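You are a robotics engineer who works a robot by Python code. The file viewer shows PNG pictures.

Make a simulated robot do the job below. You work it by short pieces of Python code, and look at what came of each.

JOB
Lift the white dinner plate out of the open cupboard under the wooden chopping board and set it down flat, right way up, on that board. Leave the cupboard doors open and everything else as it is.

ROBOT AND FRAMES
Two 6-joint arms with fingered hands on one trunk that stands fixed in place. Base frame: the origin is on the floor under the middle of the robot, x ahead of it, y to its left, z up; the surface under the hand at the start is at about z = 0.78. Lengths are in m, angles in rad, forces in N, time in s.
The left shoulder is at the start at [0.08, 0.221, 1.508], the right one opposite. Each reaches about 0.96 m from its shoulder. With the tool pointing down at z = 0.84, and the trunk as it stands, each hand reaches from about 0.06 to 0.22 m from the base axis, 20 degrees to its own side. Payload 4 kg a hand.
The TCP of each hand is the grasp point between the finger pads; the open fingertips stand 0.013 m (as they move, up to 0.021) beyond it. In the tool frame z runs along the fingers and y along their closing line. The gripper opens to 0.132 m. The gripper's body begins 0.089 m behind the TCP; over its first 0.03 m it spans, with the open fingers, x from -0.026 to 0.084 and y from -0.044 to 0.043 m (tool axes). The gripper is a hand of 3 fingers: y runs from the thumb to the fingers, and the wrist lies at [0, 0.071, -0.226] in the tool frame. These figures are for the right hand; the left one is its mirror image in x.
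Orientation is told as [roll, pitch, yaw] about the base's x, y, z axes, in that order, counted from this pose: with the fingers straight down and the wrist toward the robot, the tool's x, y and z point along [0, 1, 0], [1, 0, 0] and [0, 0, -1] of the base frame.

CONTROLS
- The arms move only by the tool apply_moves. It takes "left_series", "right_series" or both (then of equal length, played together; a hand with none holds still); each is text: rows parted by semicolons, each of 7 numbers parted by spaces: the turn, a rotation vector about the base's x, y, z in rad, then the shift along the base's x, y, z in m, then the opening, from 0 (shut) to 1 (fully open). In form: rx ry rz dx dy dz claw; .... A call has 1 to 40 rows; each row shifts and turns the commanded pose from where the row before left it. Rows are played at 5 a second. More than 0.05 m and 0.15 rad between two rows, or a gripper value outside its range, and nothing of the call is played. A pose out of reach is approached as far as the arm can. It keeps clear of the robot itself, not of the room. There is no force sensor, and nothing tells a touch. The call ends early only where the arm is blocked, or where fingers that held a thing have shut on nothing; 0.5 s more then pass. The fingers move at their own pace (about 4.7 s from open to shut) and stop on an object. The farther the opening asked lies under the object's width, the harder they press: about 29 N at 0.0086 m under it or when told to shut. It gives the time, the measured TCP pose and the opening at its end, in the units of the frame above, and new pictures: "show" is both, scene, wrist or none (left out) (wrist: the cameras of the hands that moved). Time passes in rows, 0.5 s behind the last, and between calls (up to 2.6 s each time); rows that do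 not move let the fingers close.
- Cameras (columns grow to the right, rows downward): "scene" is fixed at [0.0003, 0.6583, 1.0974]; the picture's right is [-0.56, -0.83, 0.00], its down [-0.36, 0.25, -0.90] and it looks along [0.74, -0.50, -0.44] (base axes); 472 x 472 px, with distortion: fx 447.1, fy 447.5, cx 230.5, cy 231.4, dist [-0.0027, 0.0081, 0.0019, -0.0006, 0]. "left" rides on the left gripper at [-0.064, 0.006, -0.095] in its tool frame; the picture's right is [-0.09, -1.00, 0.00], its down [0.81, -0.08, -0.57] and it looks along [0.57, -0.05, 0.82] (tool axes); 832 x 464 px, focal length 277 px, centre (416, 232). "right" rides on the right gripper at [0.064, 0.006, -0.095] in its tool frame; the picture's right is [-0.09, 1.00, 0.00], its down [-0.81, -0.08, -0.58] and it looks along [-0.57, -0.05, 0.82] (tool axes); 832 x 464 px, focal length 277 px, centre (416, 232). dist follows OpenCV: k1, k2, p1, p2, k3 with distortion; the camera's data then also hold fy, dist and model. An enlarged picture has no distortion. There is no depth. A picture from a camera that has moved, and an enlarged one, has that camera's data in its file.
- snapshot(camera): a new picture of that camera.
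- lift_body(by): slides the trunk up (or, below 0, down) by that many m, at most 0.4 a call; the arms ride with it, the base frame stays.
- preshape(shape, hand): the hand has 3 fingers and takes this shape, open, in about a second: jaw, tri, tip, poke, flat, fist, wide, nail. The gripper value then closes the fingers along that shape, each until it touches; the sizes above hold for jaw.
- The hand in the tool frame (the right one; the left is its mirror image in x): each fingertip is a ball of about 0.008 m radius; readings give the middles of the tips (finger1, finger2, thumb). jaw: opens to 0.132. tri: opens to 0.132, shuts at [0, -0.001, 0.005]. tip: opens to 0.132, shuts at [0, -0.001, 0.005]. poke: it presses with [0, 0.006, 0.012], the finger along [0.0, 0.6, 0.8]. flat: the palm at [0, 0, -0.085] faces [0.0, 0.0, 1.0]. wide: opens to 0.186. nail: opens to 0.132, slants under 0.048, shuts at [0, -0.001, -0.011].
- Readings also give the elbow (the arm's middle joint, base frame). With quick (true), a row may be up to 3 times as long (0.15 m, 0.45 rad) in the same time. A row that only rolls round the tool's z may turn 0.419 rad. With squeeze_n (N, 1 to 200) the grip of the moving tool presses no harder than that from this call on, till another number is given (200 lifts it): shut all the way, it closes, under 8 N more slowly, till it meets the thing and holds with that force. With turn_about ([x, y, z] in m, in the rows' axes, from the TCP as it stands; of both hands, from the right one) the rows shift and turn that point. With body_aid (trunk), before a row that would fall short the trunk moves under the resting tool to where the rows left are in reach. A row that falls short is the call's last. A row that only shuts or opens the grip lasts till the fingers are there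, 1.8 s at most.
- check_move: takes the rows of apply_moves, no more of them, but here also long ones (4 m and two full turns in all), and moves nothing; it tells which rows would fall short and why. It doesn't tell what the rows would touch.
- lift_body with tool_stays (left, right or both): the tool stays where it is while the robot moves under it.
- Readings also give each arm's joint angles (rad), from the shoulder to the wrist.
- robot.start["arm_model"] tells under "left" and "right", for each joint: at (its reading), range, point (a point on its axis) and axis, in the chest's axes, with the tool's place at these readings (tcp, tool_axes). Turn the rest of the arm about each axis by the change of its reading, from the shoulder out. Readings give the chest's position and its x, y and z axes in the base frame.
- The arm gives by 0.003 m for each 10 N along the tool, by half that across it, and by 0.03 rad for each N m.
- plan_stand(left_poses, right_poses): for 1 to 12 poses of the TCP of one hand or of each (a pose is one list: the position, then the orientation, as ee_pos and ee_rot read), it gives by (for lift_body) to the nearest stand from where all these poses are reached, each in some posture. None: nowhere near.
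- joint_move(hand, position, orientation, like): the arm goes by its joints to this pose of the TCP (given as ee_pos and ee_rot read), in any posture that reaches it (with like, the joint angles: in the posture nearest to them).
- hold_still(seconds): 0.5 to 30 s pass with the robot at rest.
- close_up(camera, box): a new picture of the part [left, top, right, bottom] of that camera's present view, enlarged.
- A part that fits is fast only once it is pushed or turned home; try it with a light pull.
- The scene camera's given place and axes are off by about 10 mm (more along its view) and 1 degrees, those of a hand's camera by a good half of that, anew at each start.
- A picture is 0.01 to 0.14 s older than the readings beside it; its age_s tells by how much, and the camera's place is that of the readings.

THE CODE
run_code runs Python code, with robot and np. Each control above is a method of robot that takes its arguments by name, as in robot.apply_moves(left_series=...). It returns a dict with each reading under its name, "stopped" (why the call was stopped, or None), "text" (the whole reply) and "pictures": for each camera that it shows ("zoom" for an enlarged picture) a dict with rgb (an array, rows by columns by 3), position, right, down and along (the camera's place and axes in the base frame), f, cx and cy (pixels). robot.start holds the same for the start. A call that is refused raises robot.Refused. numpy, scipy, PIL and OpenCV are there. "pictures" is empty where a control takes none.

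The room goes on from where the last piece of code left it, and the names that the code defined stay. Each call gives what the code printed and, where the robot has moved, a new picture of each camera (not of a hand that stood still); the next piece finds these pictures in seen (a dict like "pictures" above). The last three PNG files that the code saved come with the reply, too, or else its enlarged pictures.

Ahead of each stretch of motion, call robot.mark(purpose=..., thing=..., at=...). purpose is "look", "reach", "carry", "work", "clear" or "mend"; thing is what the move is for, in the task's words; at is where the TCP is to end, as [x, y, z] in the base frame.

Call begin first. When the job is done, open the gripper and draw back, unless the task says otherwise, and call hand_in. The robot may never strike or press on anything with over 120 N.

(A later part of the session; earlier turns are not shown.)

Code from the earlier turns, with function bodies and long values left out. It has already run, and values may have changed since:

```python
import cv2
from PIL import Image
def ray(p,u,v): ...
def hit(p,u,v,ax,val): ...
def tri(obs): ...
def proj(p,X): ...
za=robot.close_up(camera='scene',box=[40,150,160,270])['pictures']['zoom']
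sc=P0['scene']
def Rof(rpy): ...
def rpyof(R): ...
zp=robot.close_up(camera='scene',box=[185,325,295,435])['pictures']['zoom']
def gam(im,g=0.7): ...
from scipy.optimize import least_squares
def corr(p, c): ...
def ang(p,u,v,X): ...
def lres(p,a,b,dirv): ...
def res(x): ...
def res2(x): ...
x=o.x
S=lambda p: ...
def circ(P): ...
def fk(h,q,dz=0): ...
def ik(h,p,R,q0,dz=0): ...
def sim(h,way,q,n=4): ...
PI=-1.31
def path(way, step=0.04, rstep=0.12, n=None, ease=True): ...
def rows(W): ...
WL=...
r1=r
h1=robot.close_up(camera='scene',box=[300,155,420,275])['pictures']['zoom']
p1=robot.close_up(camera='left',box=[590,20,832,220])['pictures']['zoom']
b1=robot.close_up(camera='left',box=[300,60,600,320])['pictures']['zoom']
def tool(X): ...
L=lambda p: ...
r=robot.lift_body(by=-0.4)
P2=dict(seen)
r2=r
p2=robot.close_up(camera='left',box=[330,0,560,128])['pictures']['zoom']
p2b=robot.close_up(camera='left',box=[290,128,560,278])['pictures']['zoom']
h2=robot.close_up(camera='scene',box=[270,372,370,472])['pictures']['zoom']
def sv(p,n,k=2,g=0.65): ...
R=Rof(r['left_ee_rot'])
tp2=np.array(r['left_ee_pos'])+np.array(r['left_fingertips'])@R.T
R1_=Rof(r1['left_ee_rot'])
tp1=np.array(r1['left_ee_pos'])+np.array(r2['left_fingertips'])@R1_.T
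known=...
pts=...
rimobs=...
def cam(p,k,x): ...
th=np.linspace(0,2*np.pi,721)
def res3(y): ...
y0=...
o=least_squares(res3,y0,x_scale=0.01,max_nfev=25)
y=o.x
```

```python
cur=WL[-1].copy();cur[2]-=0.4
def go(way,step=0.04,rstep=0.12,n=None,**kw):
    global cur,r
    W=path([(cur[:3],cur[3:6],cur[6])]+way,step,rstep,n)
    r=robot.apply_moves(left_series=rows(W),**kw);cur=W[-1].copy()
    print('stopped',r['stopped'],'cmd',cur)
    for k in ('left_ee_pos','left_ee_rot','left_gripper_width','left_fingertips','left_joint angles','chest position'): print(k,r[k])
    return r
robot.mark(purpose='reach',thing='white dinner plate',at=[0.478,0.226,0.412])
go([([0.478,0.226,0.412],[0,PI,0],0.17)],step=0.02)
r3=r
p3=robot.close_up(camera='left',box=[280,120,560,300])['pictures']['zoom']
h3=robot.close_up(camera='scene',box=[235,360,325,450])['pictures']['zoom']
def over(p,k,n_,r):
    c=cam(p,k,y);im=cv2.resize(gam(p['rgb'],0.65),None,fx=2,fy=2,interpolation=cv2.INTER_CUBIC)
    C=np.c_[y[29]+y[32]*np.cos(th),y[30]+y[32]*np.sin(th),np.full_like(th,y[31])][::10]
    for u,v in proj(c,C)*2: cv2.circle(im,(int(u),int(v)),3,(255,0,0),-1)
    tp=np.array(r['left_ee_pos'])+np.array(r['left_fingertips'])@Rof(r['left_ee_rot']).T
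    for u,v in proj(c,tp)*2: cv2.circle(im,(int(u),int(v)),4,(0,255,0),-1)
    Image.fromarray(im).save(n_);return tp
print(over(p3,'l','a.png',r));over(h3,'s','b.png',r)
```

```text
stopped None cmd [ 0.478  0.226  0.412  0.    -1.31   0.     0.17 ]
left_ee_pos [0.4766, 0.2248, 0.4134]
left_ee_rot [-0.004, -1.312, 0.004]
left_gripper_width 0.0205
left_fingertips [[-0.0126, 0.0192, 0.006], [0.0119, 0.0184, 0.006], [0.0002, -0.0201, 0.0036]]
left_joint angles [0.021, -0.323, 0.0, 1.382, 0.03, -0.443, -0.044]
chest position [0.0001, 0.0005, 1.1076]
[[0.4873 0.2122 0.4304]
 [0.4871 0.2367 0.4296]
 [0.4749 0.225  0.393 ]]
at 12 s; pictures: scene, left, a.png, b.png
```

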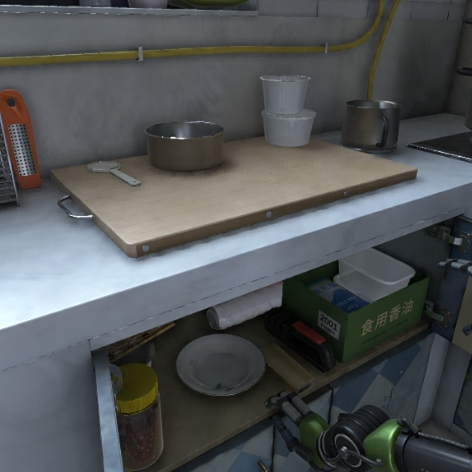

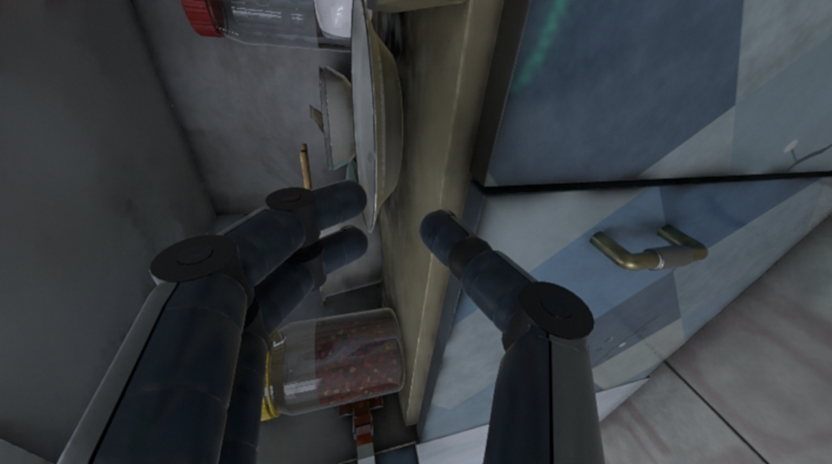

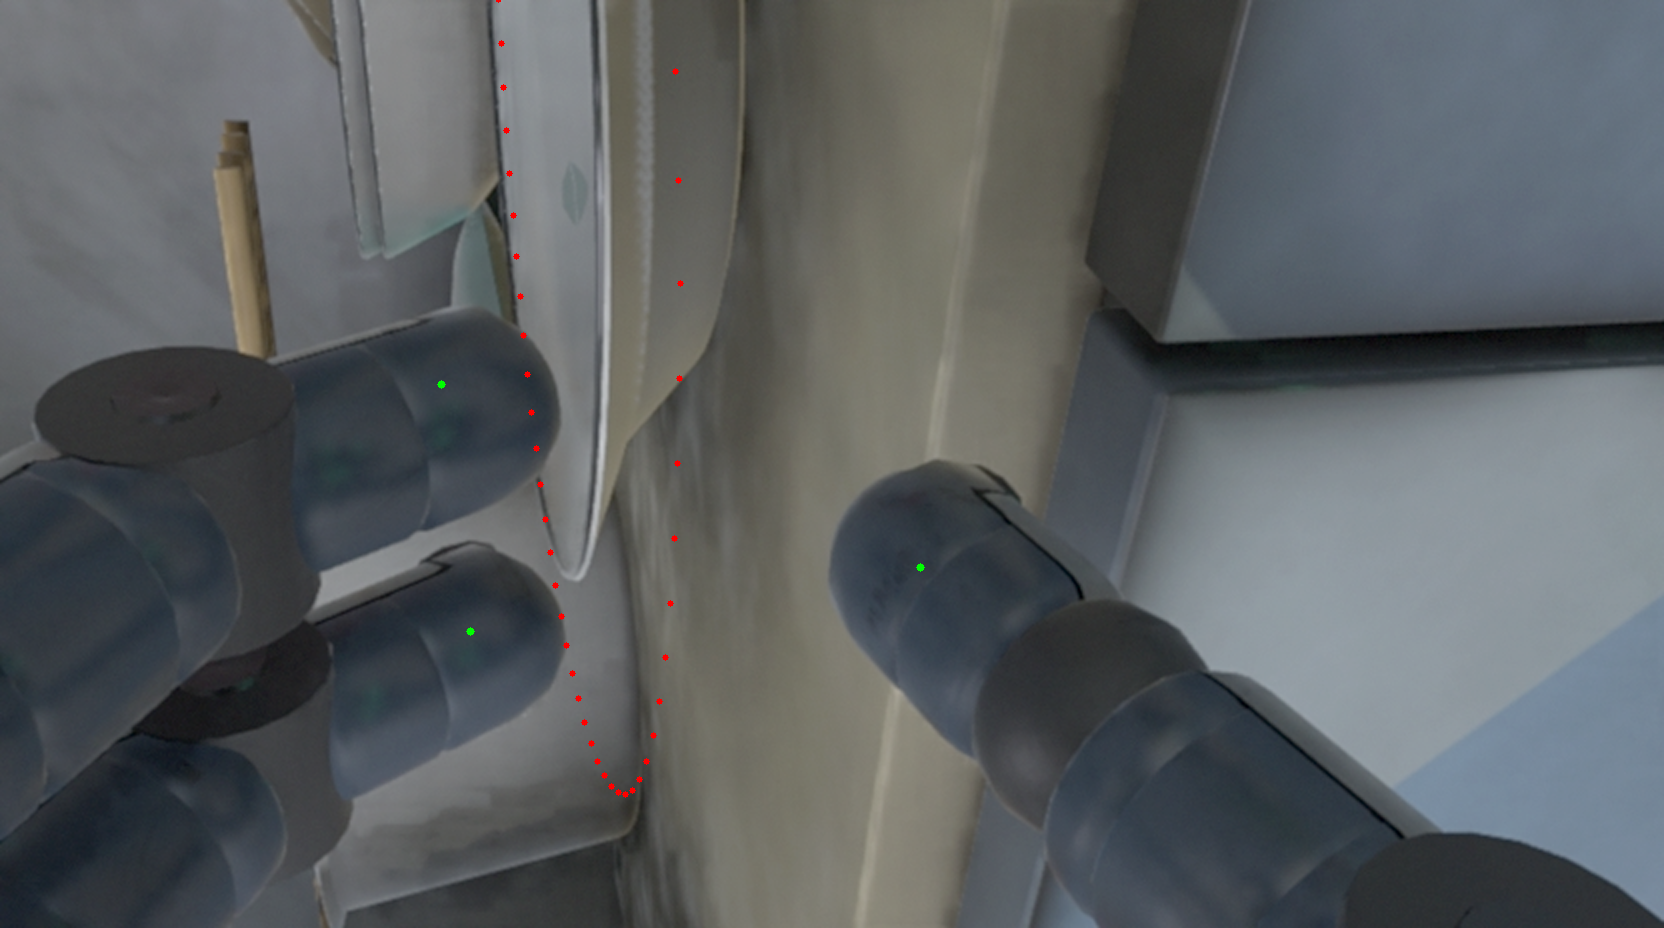

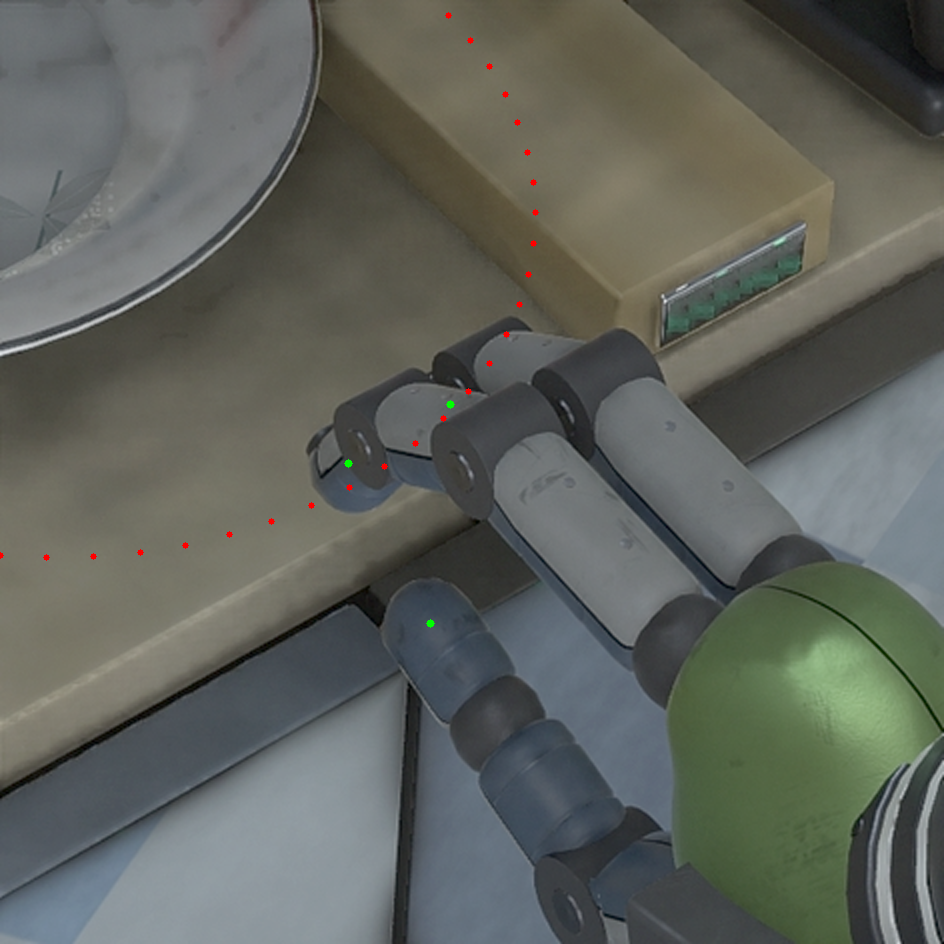

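```python
z4=robot.close_up(camera='scene',box=[165,310,275,420])['pictures']['zoom']
p4=robot.close_up(camera='left',box=[300,0,500,240])['pictures']['zoom']
sv(z4,'a.png');sv(p4,'b.png')
```

```text
at 12 s; pictures: a.png, b.png
```

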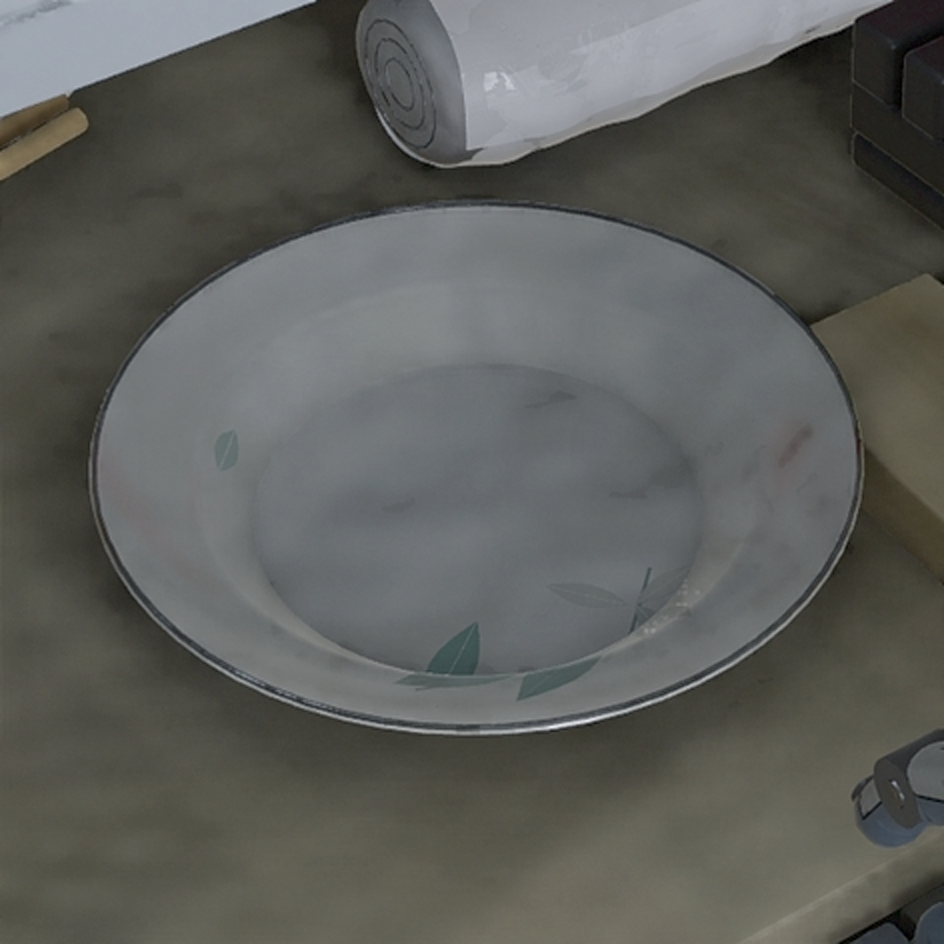

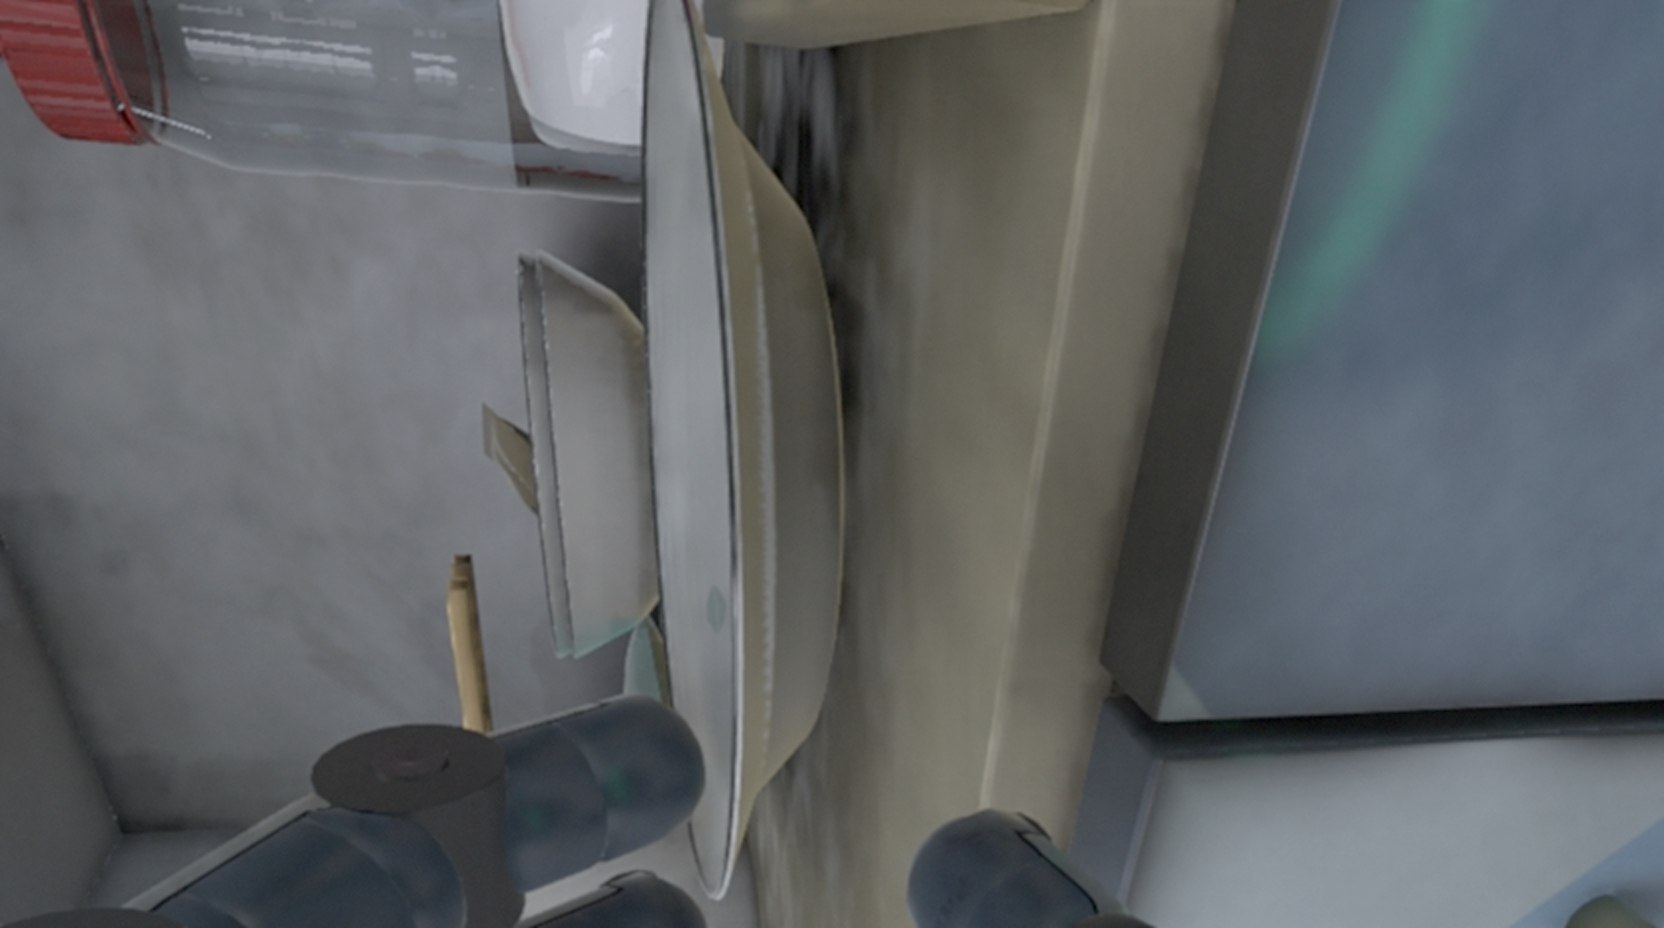

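```python
rim2=[(94,470),(118,375),(185,295),(280,240),(380,211),(480,203),(580,212),(700,255),(790,320),(840,395),(858,470),(835,555),(770,635),(680,690),(580,720),(480,728),(380,719),(260,682),(165,618),(110,540)]
c2=circ(np.array([hit(S(z4),u/2,v/2,2,y[31]) for u,v in rim2]));print(c2)
print('old',circ(np.array([hit(S(zp),u/2,v/2,2,y[31]) for p,k,u,v in rimobs if k=='s'])))
C2=c2[0]
im=cv2.resize(gam(p4['rgb'],0.65),None,fx=2,fy=2,interpolation=cv2.INTER_CUBIC)
for rr,zz,col in [(0.1008,0.4093,(255,0,0)),(0.078,0.398,(0,255,0)),(0.060,0.381,(0,0,255))]:
    C=np.c_[C2[0]+rr*np.cos(th),C2[1]+rr*np.sin(th),np.full_like(th,zz)][::8]
    for u,v in proj(L(p4),C)*2: cv2.circle(im,(int(u),int(v)),2,col,-1)
Image.fromarray(im).save('a.png')
print('door',tri([(S(zp),381,419),(L(p3),1168/2,395/2),(L(p2b),653,80)]))
print('shelf edge',[hit(L(p4),u/2,v/2,2,0.379) for u,v in [(1100,20),(1040,430),(988,790)]],[hit(S(h3),u/2,v/2,2,0.379) for u,v in [(5,725),(370,518),(930,208)]])
```

```text
(array([0.6614, 0.2353]), np.float64(0.10079779112049173), np.float64(0.0009014871038794406))
old (array([0.5982, 0.2269]), np.float64(0.10175642049954117), np.float64(0.0010487882872564848))
door (array([0.4889, 0.2175, 0.3654]), [0.0008945675155298436, 0.0005942029894049171, 0.0003015829728201011])
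shelf edge [array([0.5095, 0.1466, 0.379 ]), array([0.5091, 0.1841, 0.379 ]), array([0.5084, 0.2324, 0.379 ])] [array([0.5105, 0.2979, 0.379 ]), array([0.5114, 0.2095, 0.379 ]), array([0.5114, 0.0561, 0.379 ])]
at 12 s; pictures: a.png
```

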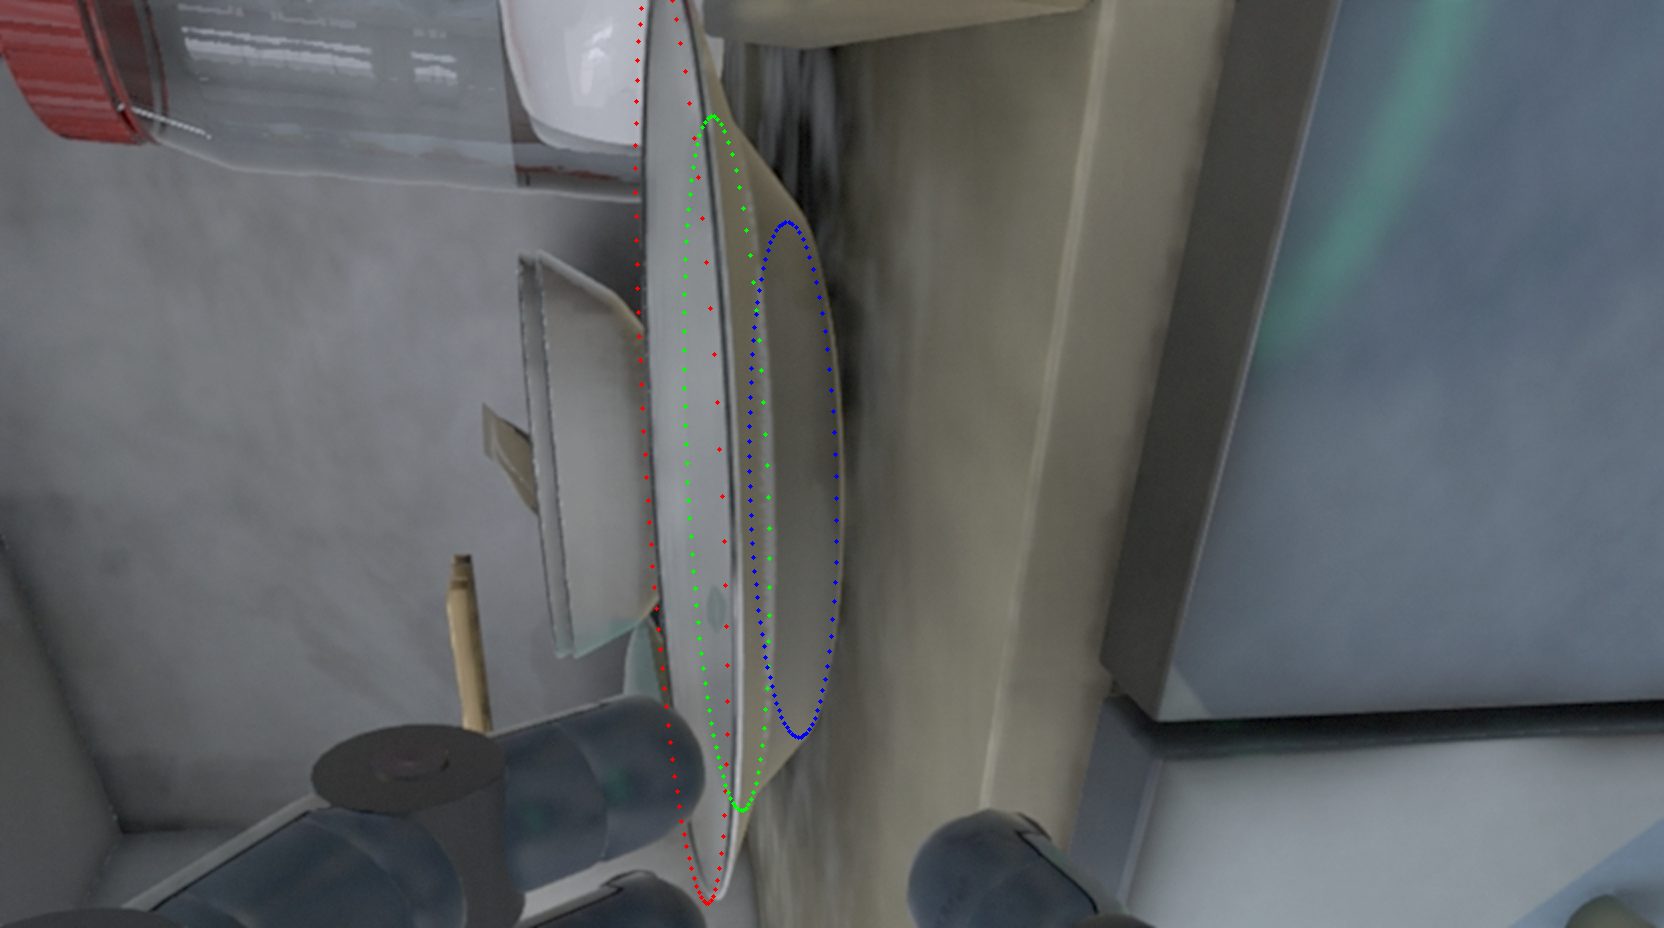

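```python
def tl(r,X): return Rof(r['left_ee_rot']).T@(X-np.array(r['left_ee_pos']))
for r_,Pl,a,hh,b,ip,ips in [(r2,P2['left'],(572,315),h2,(460,792),(p2b,1200,830),(380,612)),(r3,seen['left'],(557,310),h3,(568,908),(p3,1095,725),(497,722))]:
    yy=r_['left_ee_pos'][1]
    print('mp',tl(r_,hit(L(Pl),*a,1,yy-0.013)),tl(r_,hit(S(hh),b[0]/2,b[1]/2,1,yy+0.013)))
    print('ip',tl(r_,hit(L(ip[0]),ip[1]/2,ip[2]/2,1,yy)),tl(r_,hit(S(hh),ips[0]/2,ips[1]/2,1,yy)))
print('knuckle radius',np.linalg.norm(hit(S(h1),343/2,745/2,1,0.233)-hit(S(h1),358/2,799/2,1,0.233)))
print('thumb tip r',50/2/h3['f']*np.linalg.norm(np.array([0.475,0.225,0.393])-S(h3)['position']),'mid link r',57/2/h3['f']*np.linalg.norm(np.array([0.445,0.225,0.38])-S(h3)['position']))
print('dip',tl(r3,hit(S(h3),360/2,445/2,1,0.2248+0.0225)),'pip',tl(r3,hit(S(h3),460/2,470/2,1,0.2248+0.024)))
```

```text
mp [-0.013  -0.0493 -0.0488] [ 0.013  -0.05   -0.0468]
ip [ 0.     -0.0363 -0.0153] [ 0.     -0.0376 -0.0135]
mp [-0.013  -0.0463 -0.0479] [ 0.013  -0.0458 -0.0469]
ip [ 0.     -0.0318 -0.0154] [ 0.     -0.0322 -0.0138]
knuckle radius 0.00974876360806743
thumb tip r 0.01029056855994572 mid link r 0.011669986604387202
dip [ 0.0225  0.0372 -0.0145] pip [ 0.0239  0.0484 -0.047 ]
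at 12 s; pictures: none, as the robot has not moved
```

```python
def pd(deg): return -np.pi/2+np.radians(deg)
robot.mark(purpose='reach',thing='white dinner plate',at=[0.581,0.235,0.411])
go([([0.505,0.231,0.414],[0,pd(28),0],0.2),([0.535,0.235,0.4125],[0,pd(33),0],0.2),([0.581,0.236,0.4108],[0,pd(33),0],0.2)],step=0.015,rstep=0.08)
y[29:31]=C2;y[31]=0.408
p5=robot.close_up(camera='left',box=[280,120,560,300])['pictures']['zoom']
h5=robot.close_up(camera='scene',box=[170,315,300,445])['pictures']['zoom']
print(over(p5,'l','a.png',r));over(h5,'s','b.png',r)
```

```text
stopped None cmd [ 0.581   0.236   0.4108  0.     -0.9948  0.      0.2   ]
left_ee_pos [0.5794, 0.2358, 0.412]
left_ee_rot [0.005, -0.992, -0.005]
left_gripper_width 0.0242
left_fingertips [[-0.0124, 0.0206, 0.006], [0.0123, 0.0209, 0.0059], [0.0, -0.0217, 0.0047]]
left_joint angles [0.04, -0.007, 0.0, 1.276, 0.01, -0.974, -0.047]
chest position [0.0012, 0.0002, 1.1078]
[[0.5957 0.2233 0.4259]
 [0.5958 0.248  0.4263]
 [0.5715 0.2359 0.3913]]
at 14 s; pictures: scene, left, a.png, b.png
```

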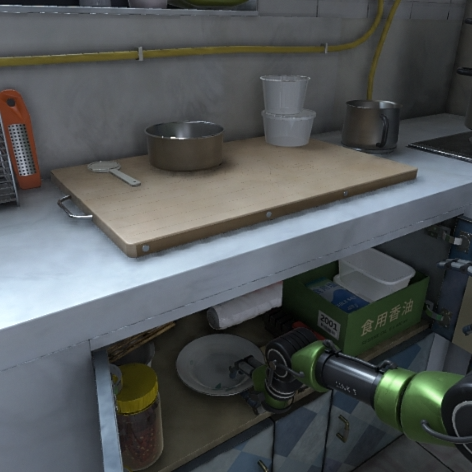

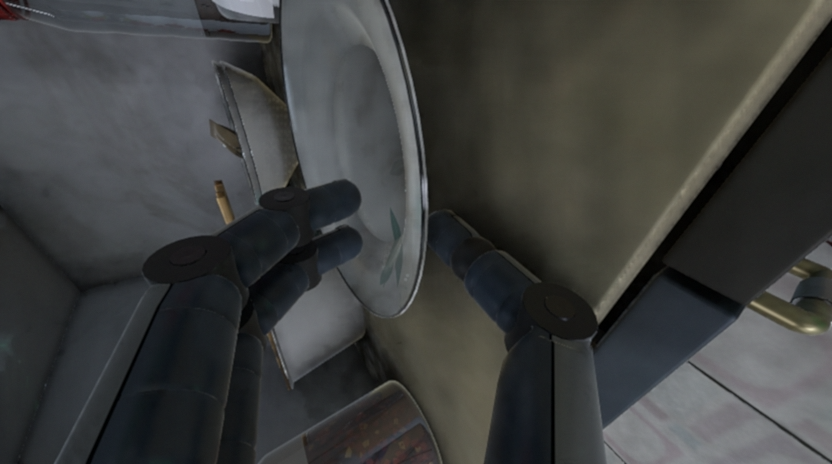

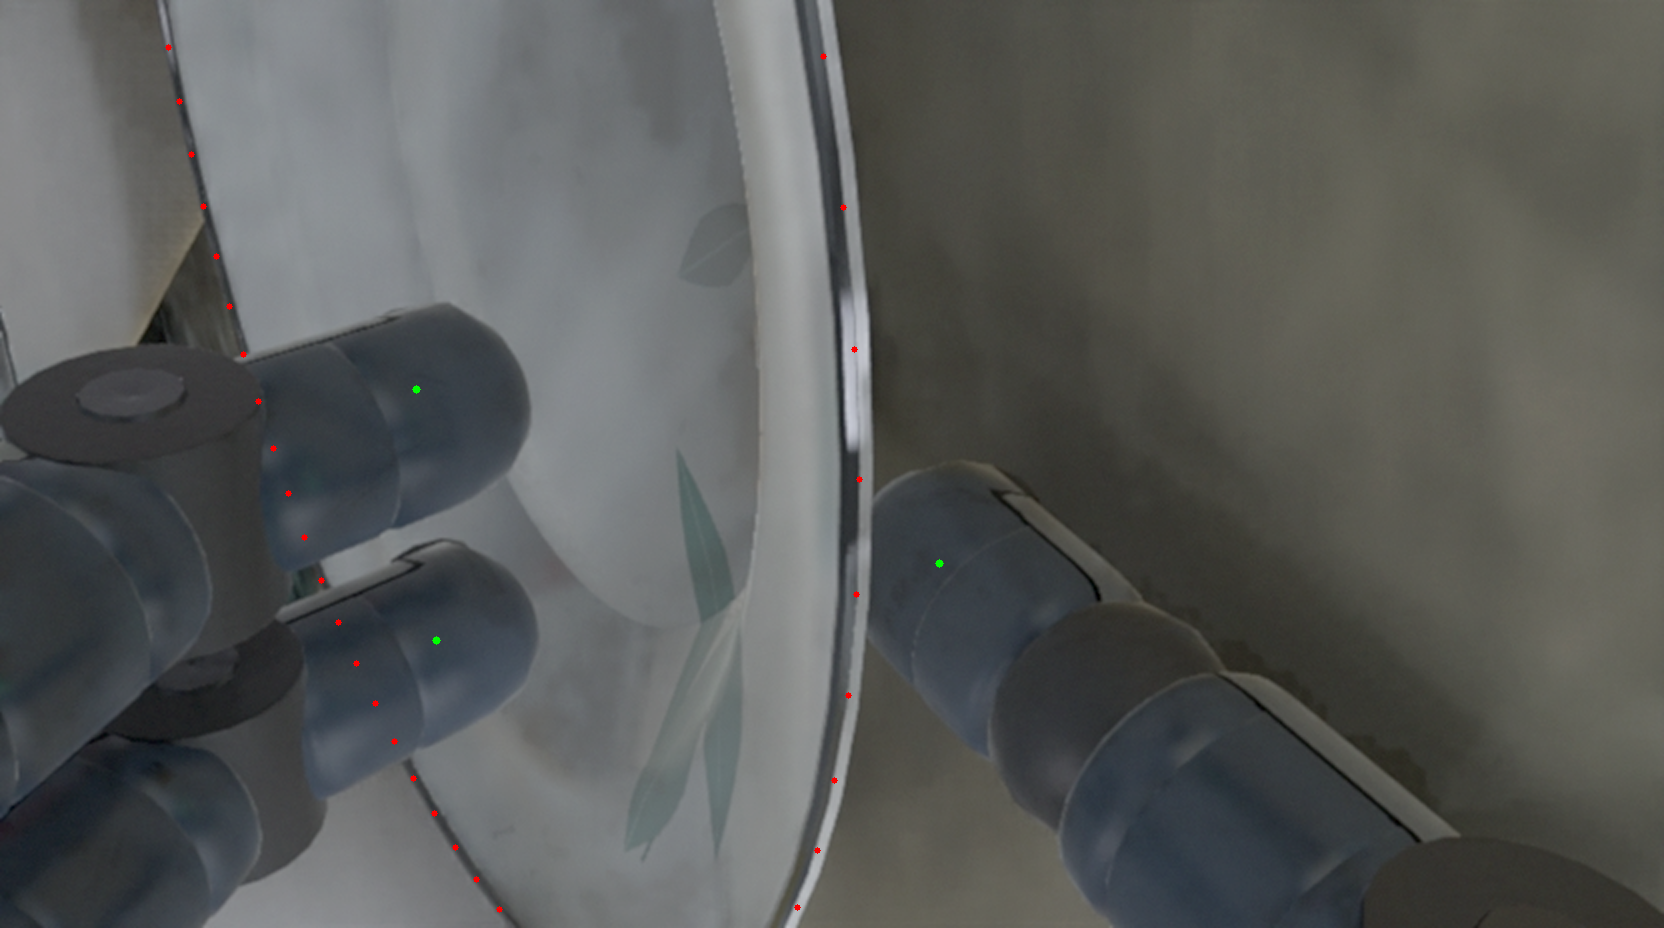

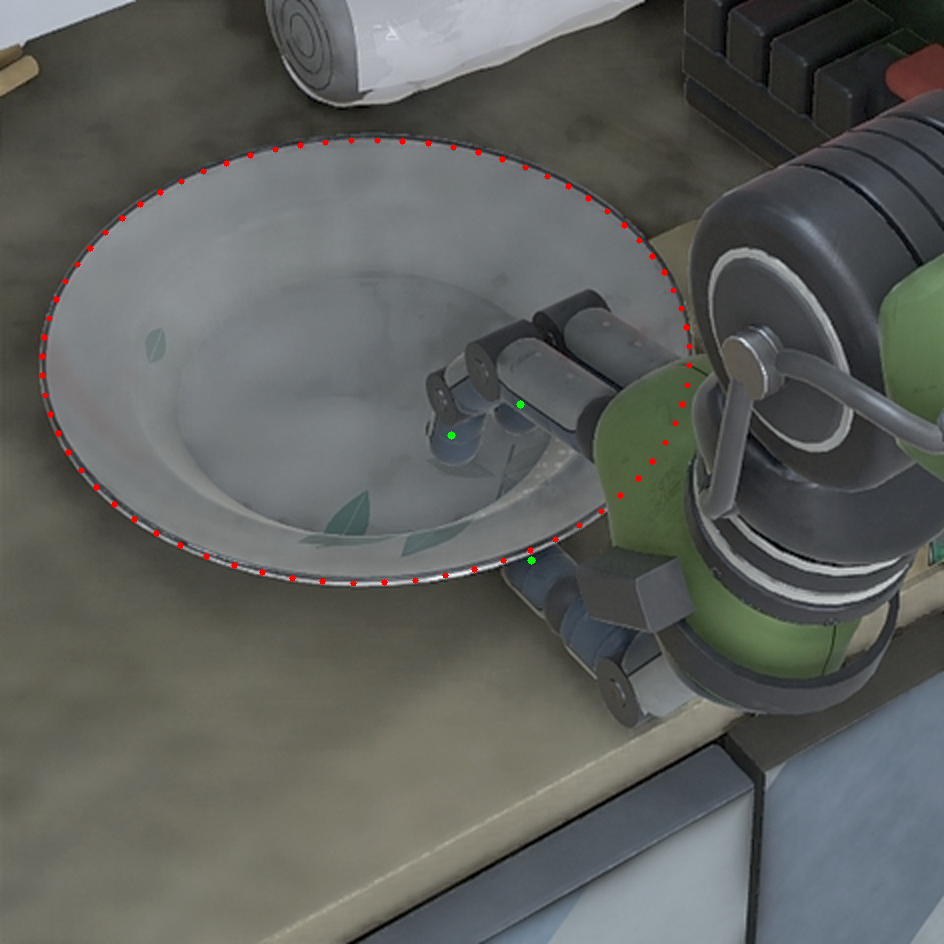

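```python
def play(W,**kw):
    global cur,r
    W=np.vstack([cur,W]);r=robot.apply_moves(left_series=rows(W),**kw);cur=W[-1].copy()
    print('stopped',r['stopped'],'cmd',cur,'t',r['clock'])
    for k in ('left_ee_pos','left_ee_rot','left_gripper_width','left_fingertips','left_joint angles','chest position'): print(k,r[k])
robot.mark(purpose='reach',thing='white dinner plate',at=[0.582,0.235,0.403])
play([[0.5816,0.236,0.4095,0,pd(33),0,0.158],[0.5822,0.236,0.4072,0,pd(33),0,0.116],[0.5828,0.236,0.4049,0,pd(33),0,0.0],[0.5834,0.236,0.4026,0,pd(33),0,0.0],[0.5836,0.236,0.4020,0,pd(33),0,0],[0.5836,0.236,0.4020,0,pd(33),0,0],[0.5836,0.236,0.4020,0,pd(33),0,0]])
r6=r
p6=robot.close_up(camera='left',box=[200,0,660,340])['pictures']['zoom']
h6=robot.close_up(camera='scene',box=[170,315,300,445])['pictures']['zoom']
print(over(p6,'l','a.png',r));over(h6,'s','b.png',r)
```

```text
stopped None cmd [ 0.5836  0.236   0.402   0.     -0.9948  0.      0.    ] t 16.3
left_ee_pos [0.5814, 0.2351, 0.4047]
left_ee_rot [0.005, -0.987, -0.003]
left_gripper_width 0.0125
left_fingertips [[-0.0122, 0.0092, 0.004], [0.012, 0.009, 0.0022], [-0.0005, -0.0064, -0.001]]
left_joint angles [0.038, 0.009, 0.0, 1.236, 0.01, -0.956, -0.045]
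chest position [0.0016, -0.0004, 1.109]
[[0.5898 0.2229 0.4101]
 [0.5882 0.2471 0.411 ]
 [0.577  0.2346 0.3999]]
at 16 s; pictures: scene, left, a.png, b.png
```

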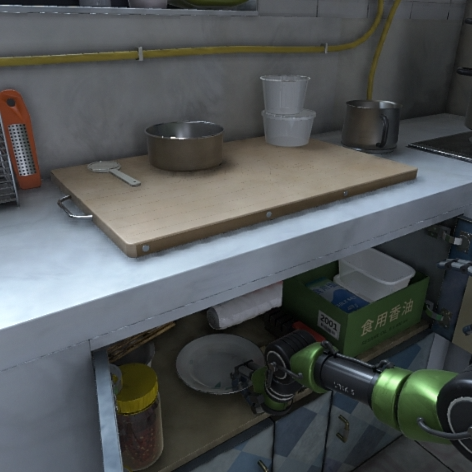

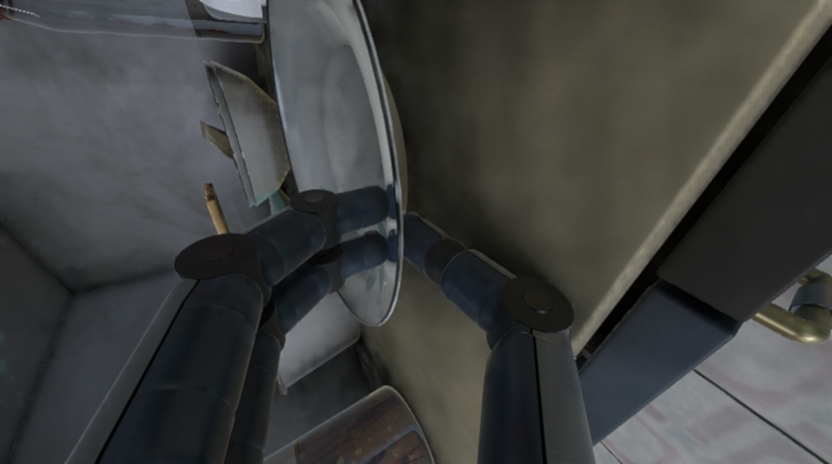

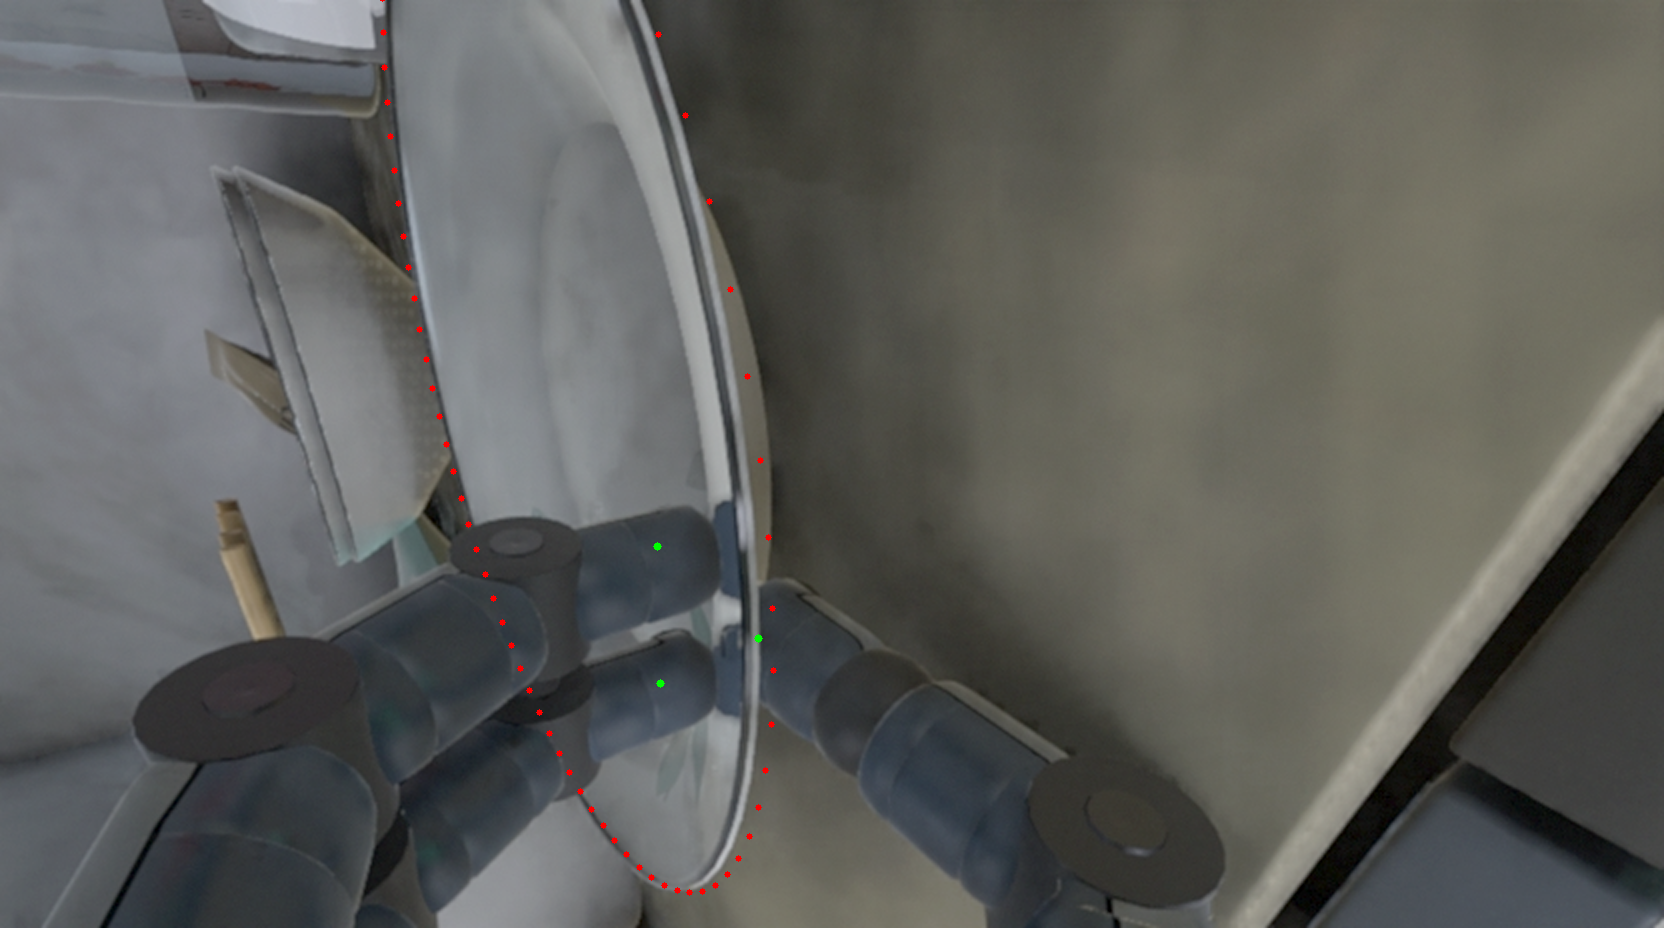

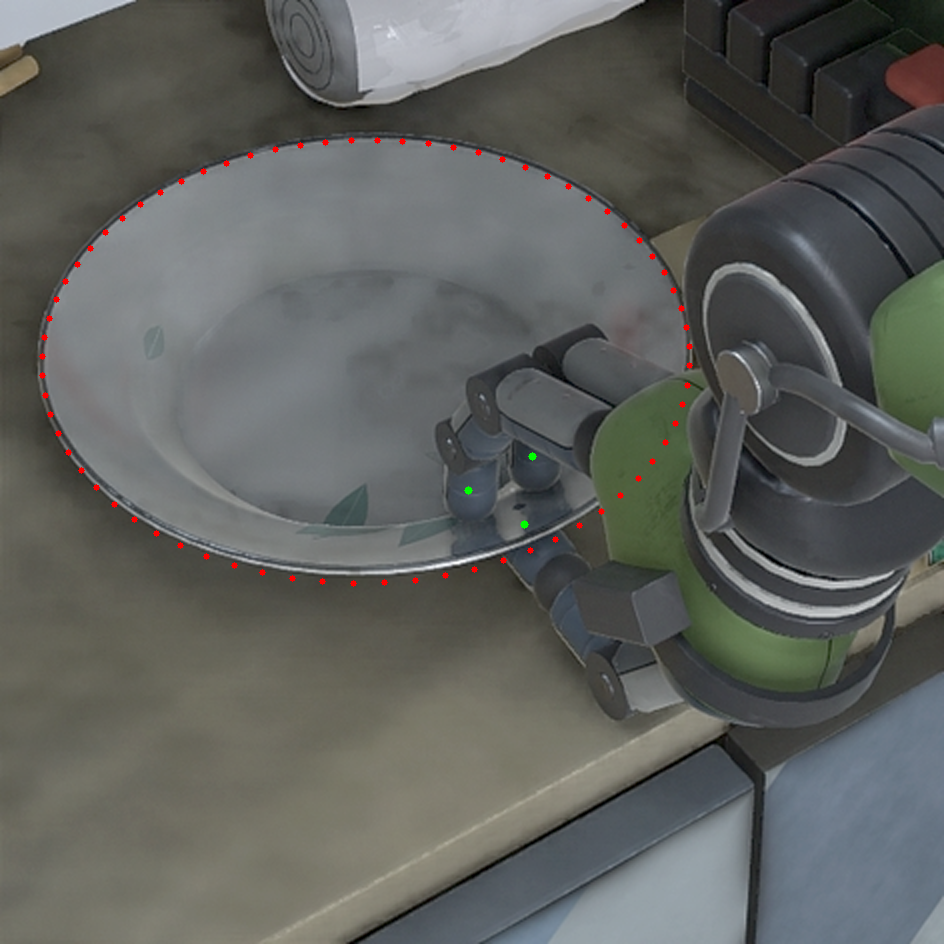

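```python
robot.mark(purpose='carry',thing='white dinner plate',at=[0.565,0.236,0.425])
go([([0.566,0.236,0.425],[0,pd(20),0],0)],n=7)
r7=r
p7=robot.close_up(camera='left',box=[200,0,660,340])['pictures']['zoom']
h7=robot.close_up(camera='scene',box=[170,315,300,445])['pictures']['zoom']
print(over(p7,'l','a.png',r));over(h7,'s','b.png',r)
```

```text
stopped None cmd [ 0.566   0.236   0.425   0.     -1.2217  0.      0.    ]
left_ee_pos [0.5659, 0.2353, 0.4264]
left_ee_rot [0.005, -1.223, -0.005]
left_gripper_width 0.0112
left_fingertips [[-0.0122, 0.0092, 0.004], [0.0115, 0.0094, 0.0038], [0.0001, -0.0056, -0.0009]]
left_joint angles [0.047, -0.117, 0.0, 1.311, 0.037, -0.668, -0.072]
chest position [0.0021, -0.0001, 1.109]
[[0.5728 0.2231 0.4337]
 [0.5727 0.2468 0.434 ]
 [0.5631 0.2354 0.4214]]
at 18 s; pictures: scene, left, a.png, b.png
```

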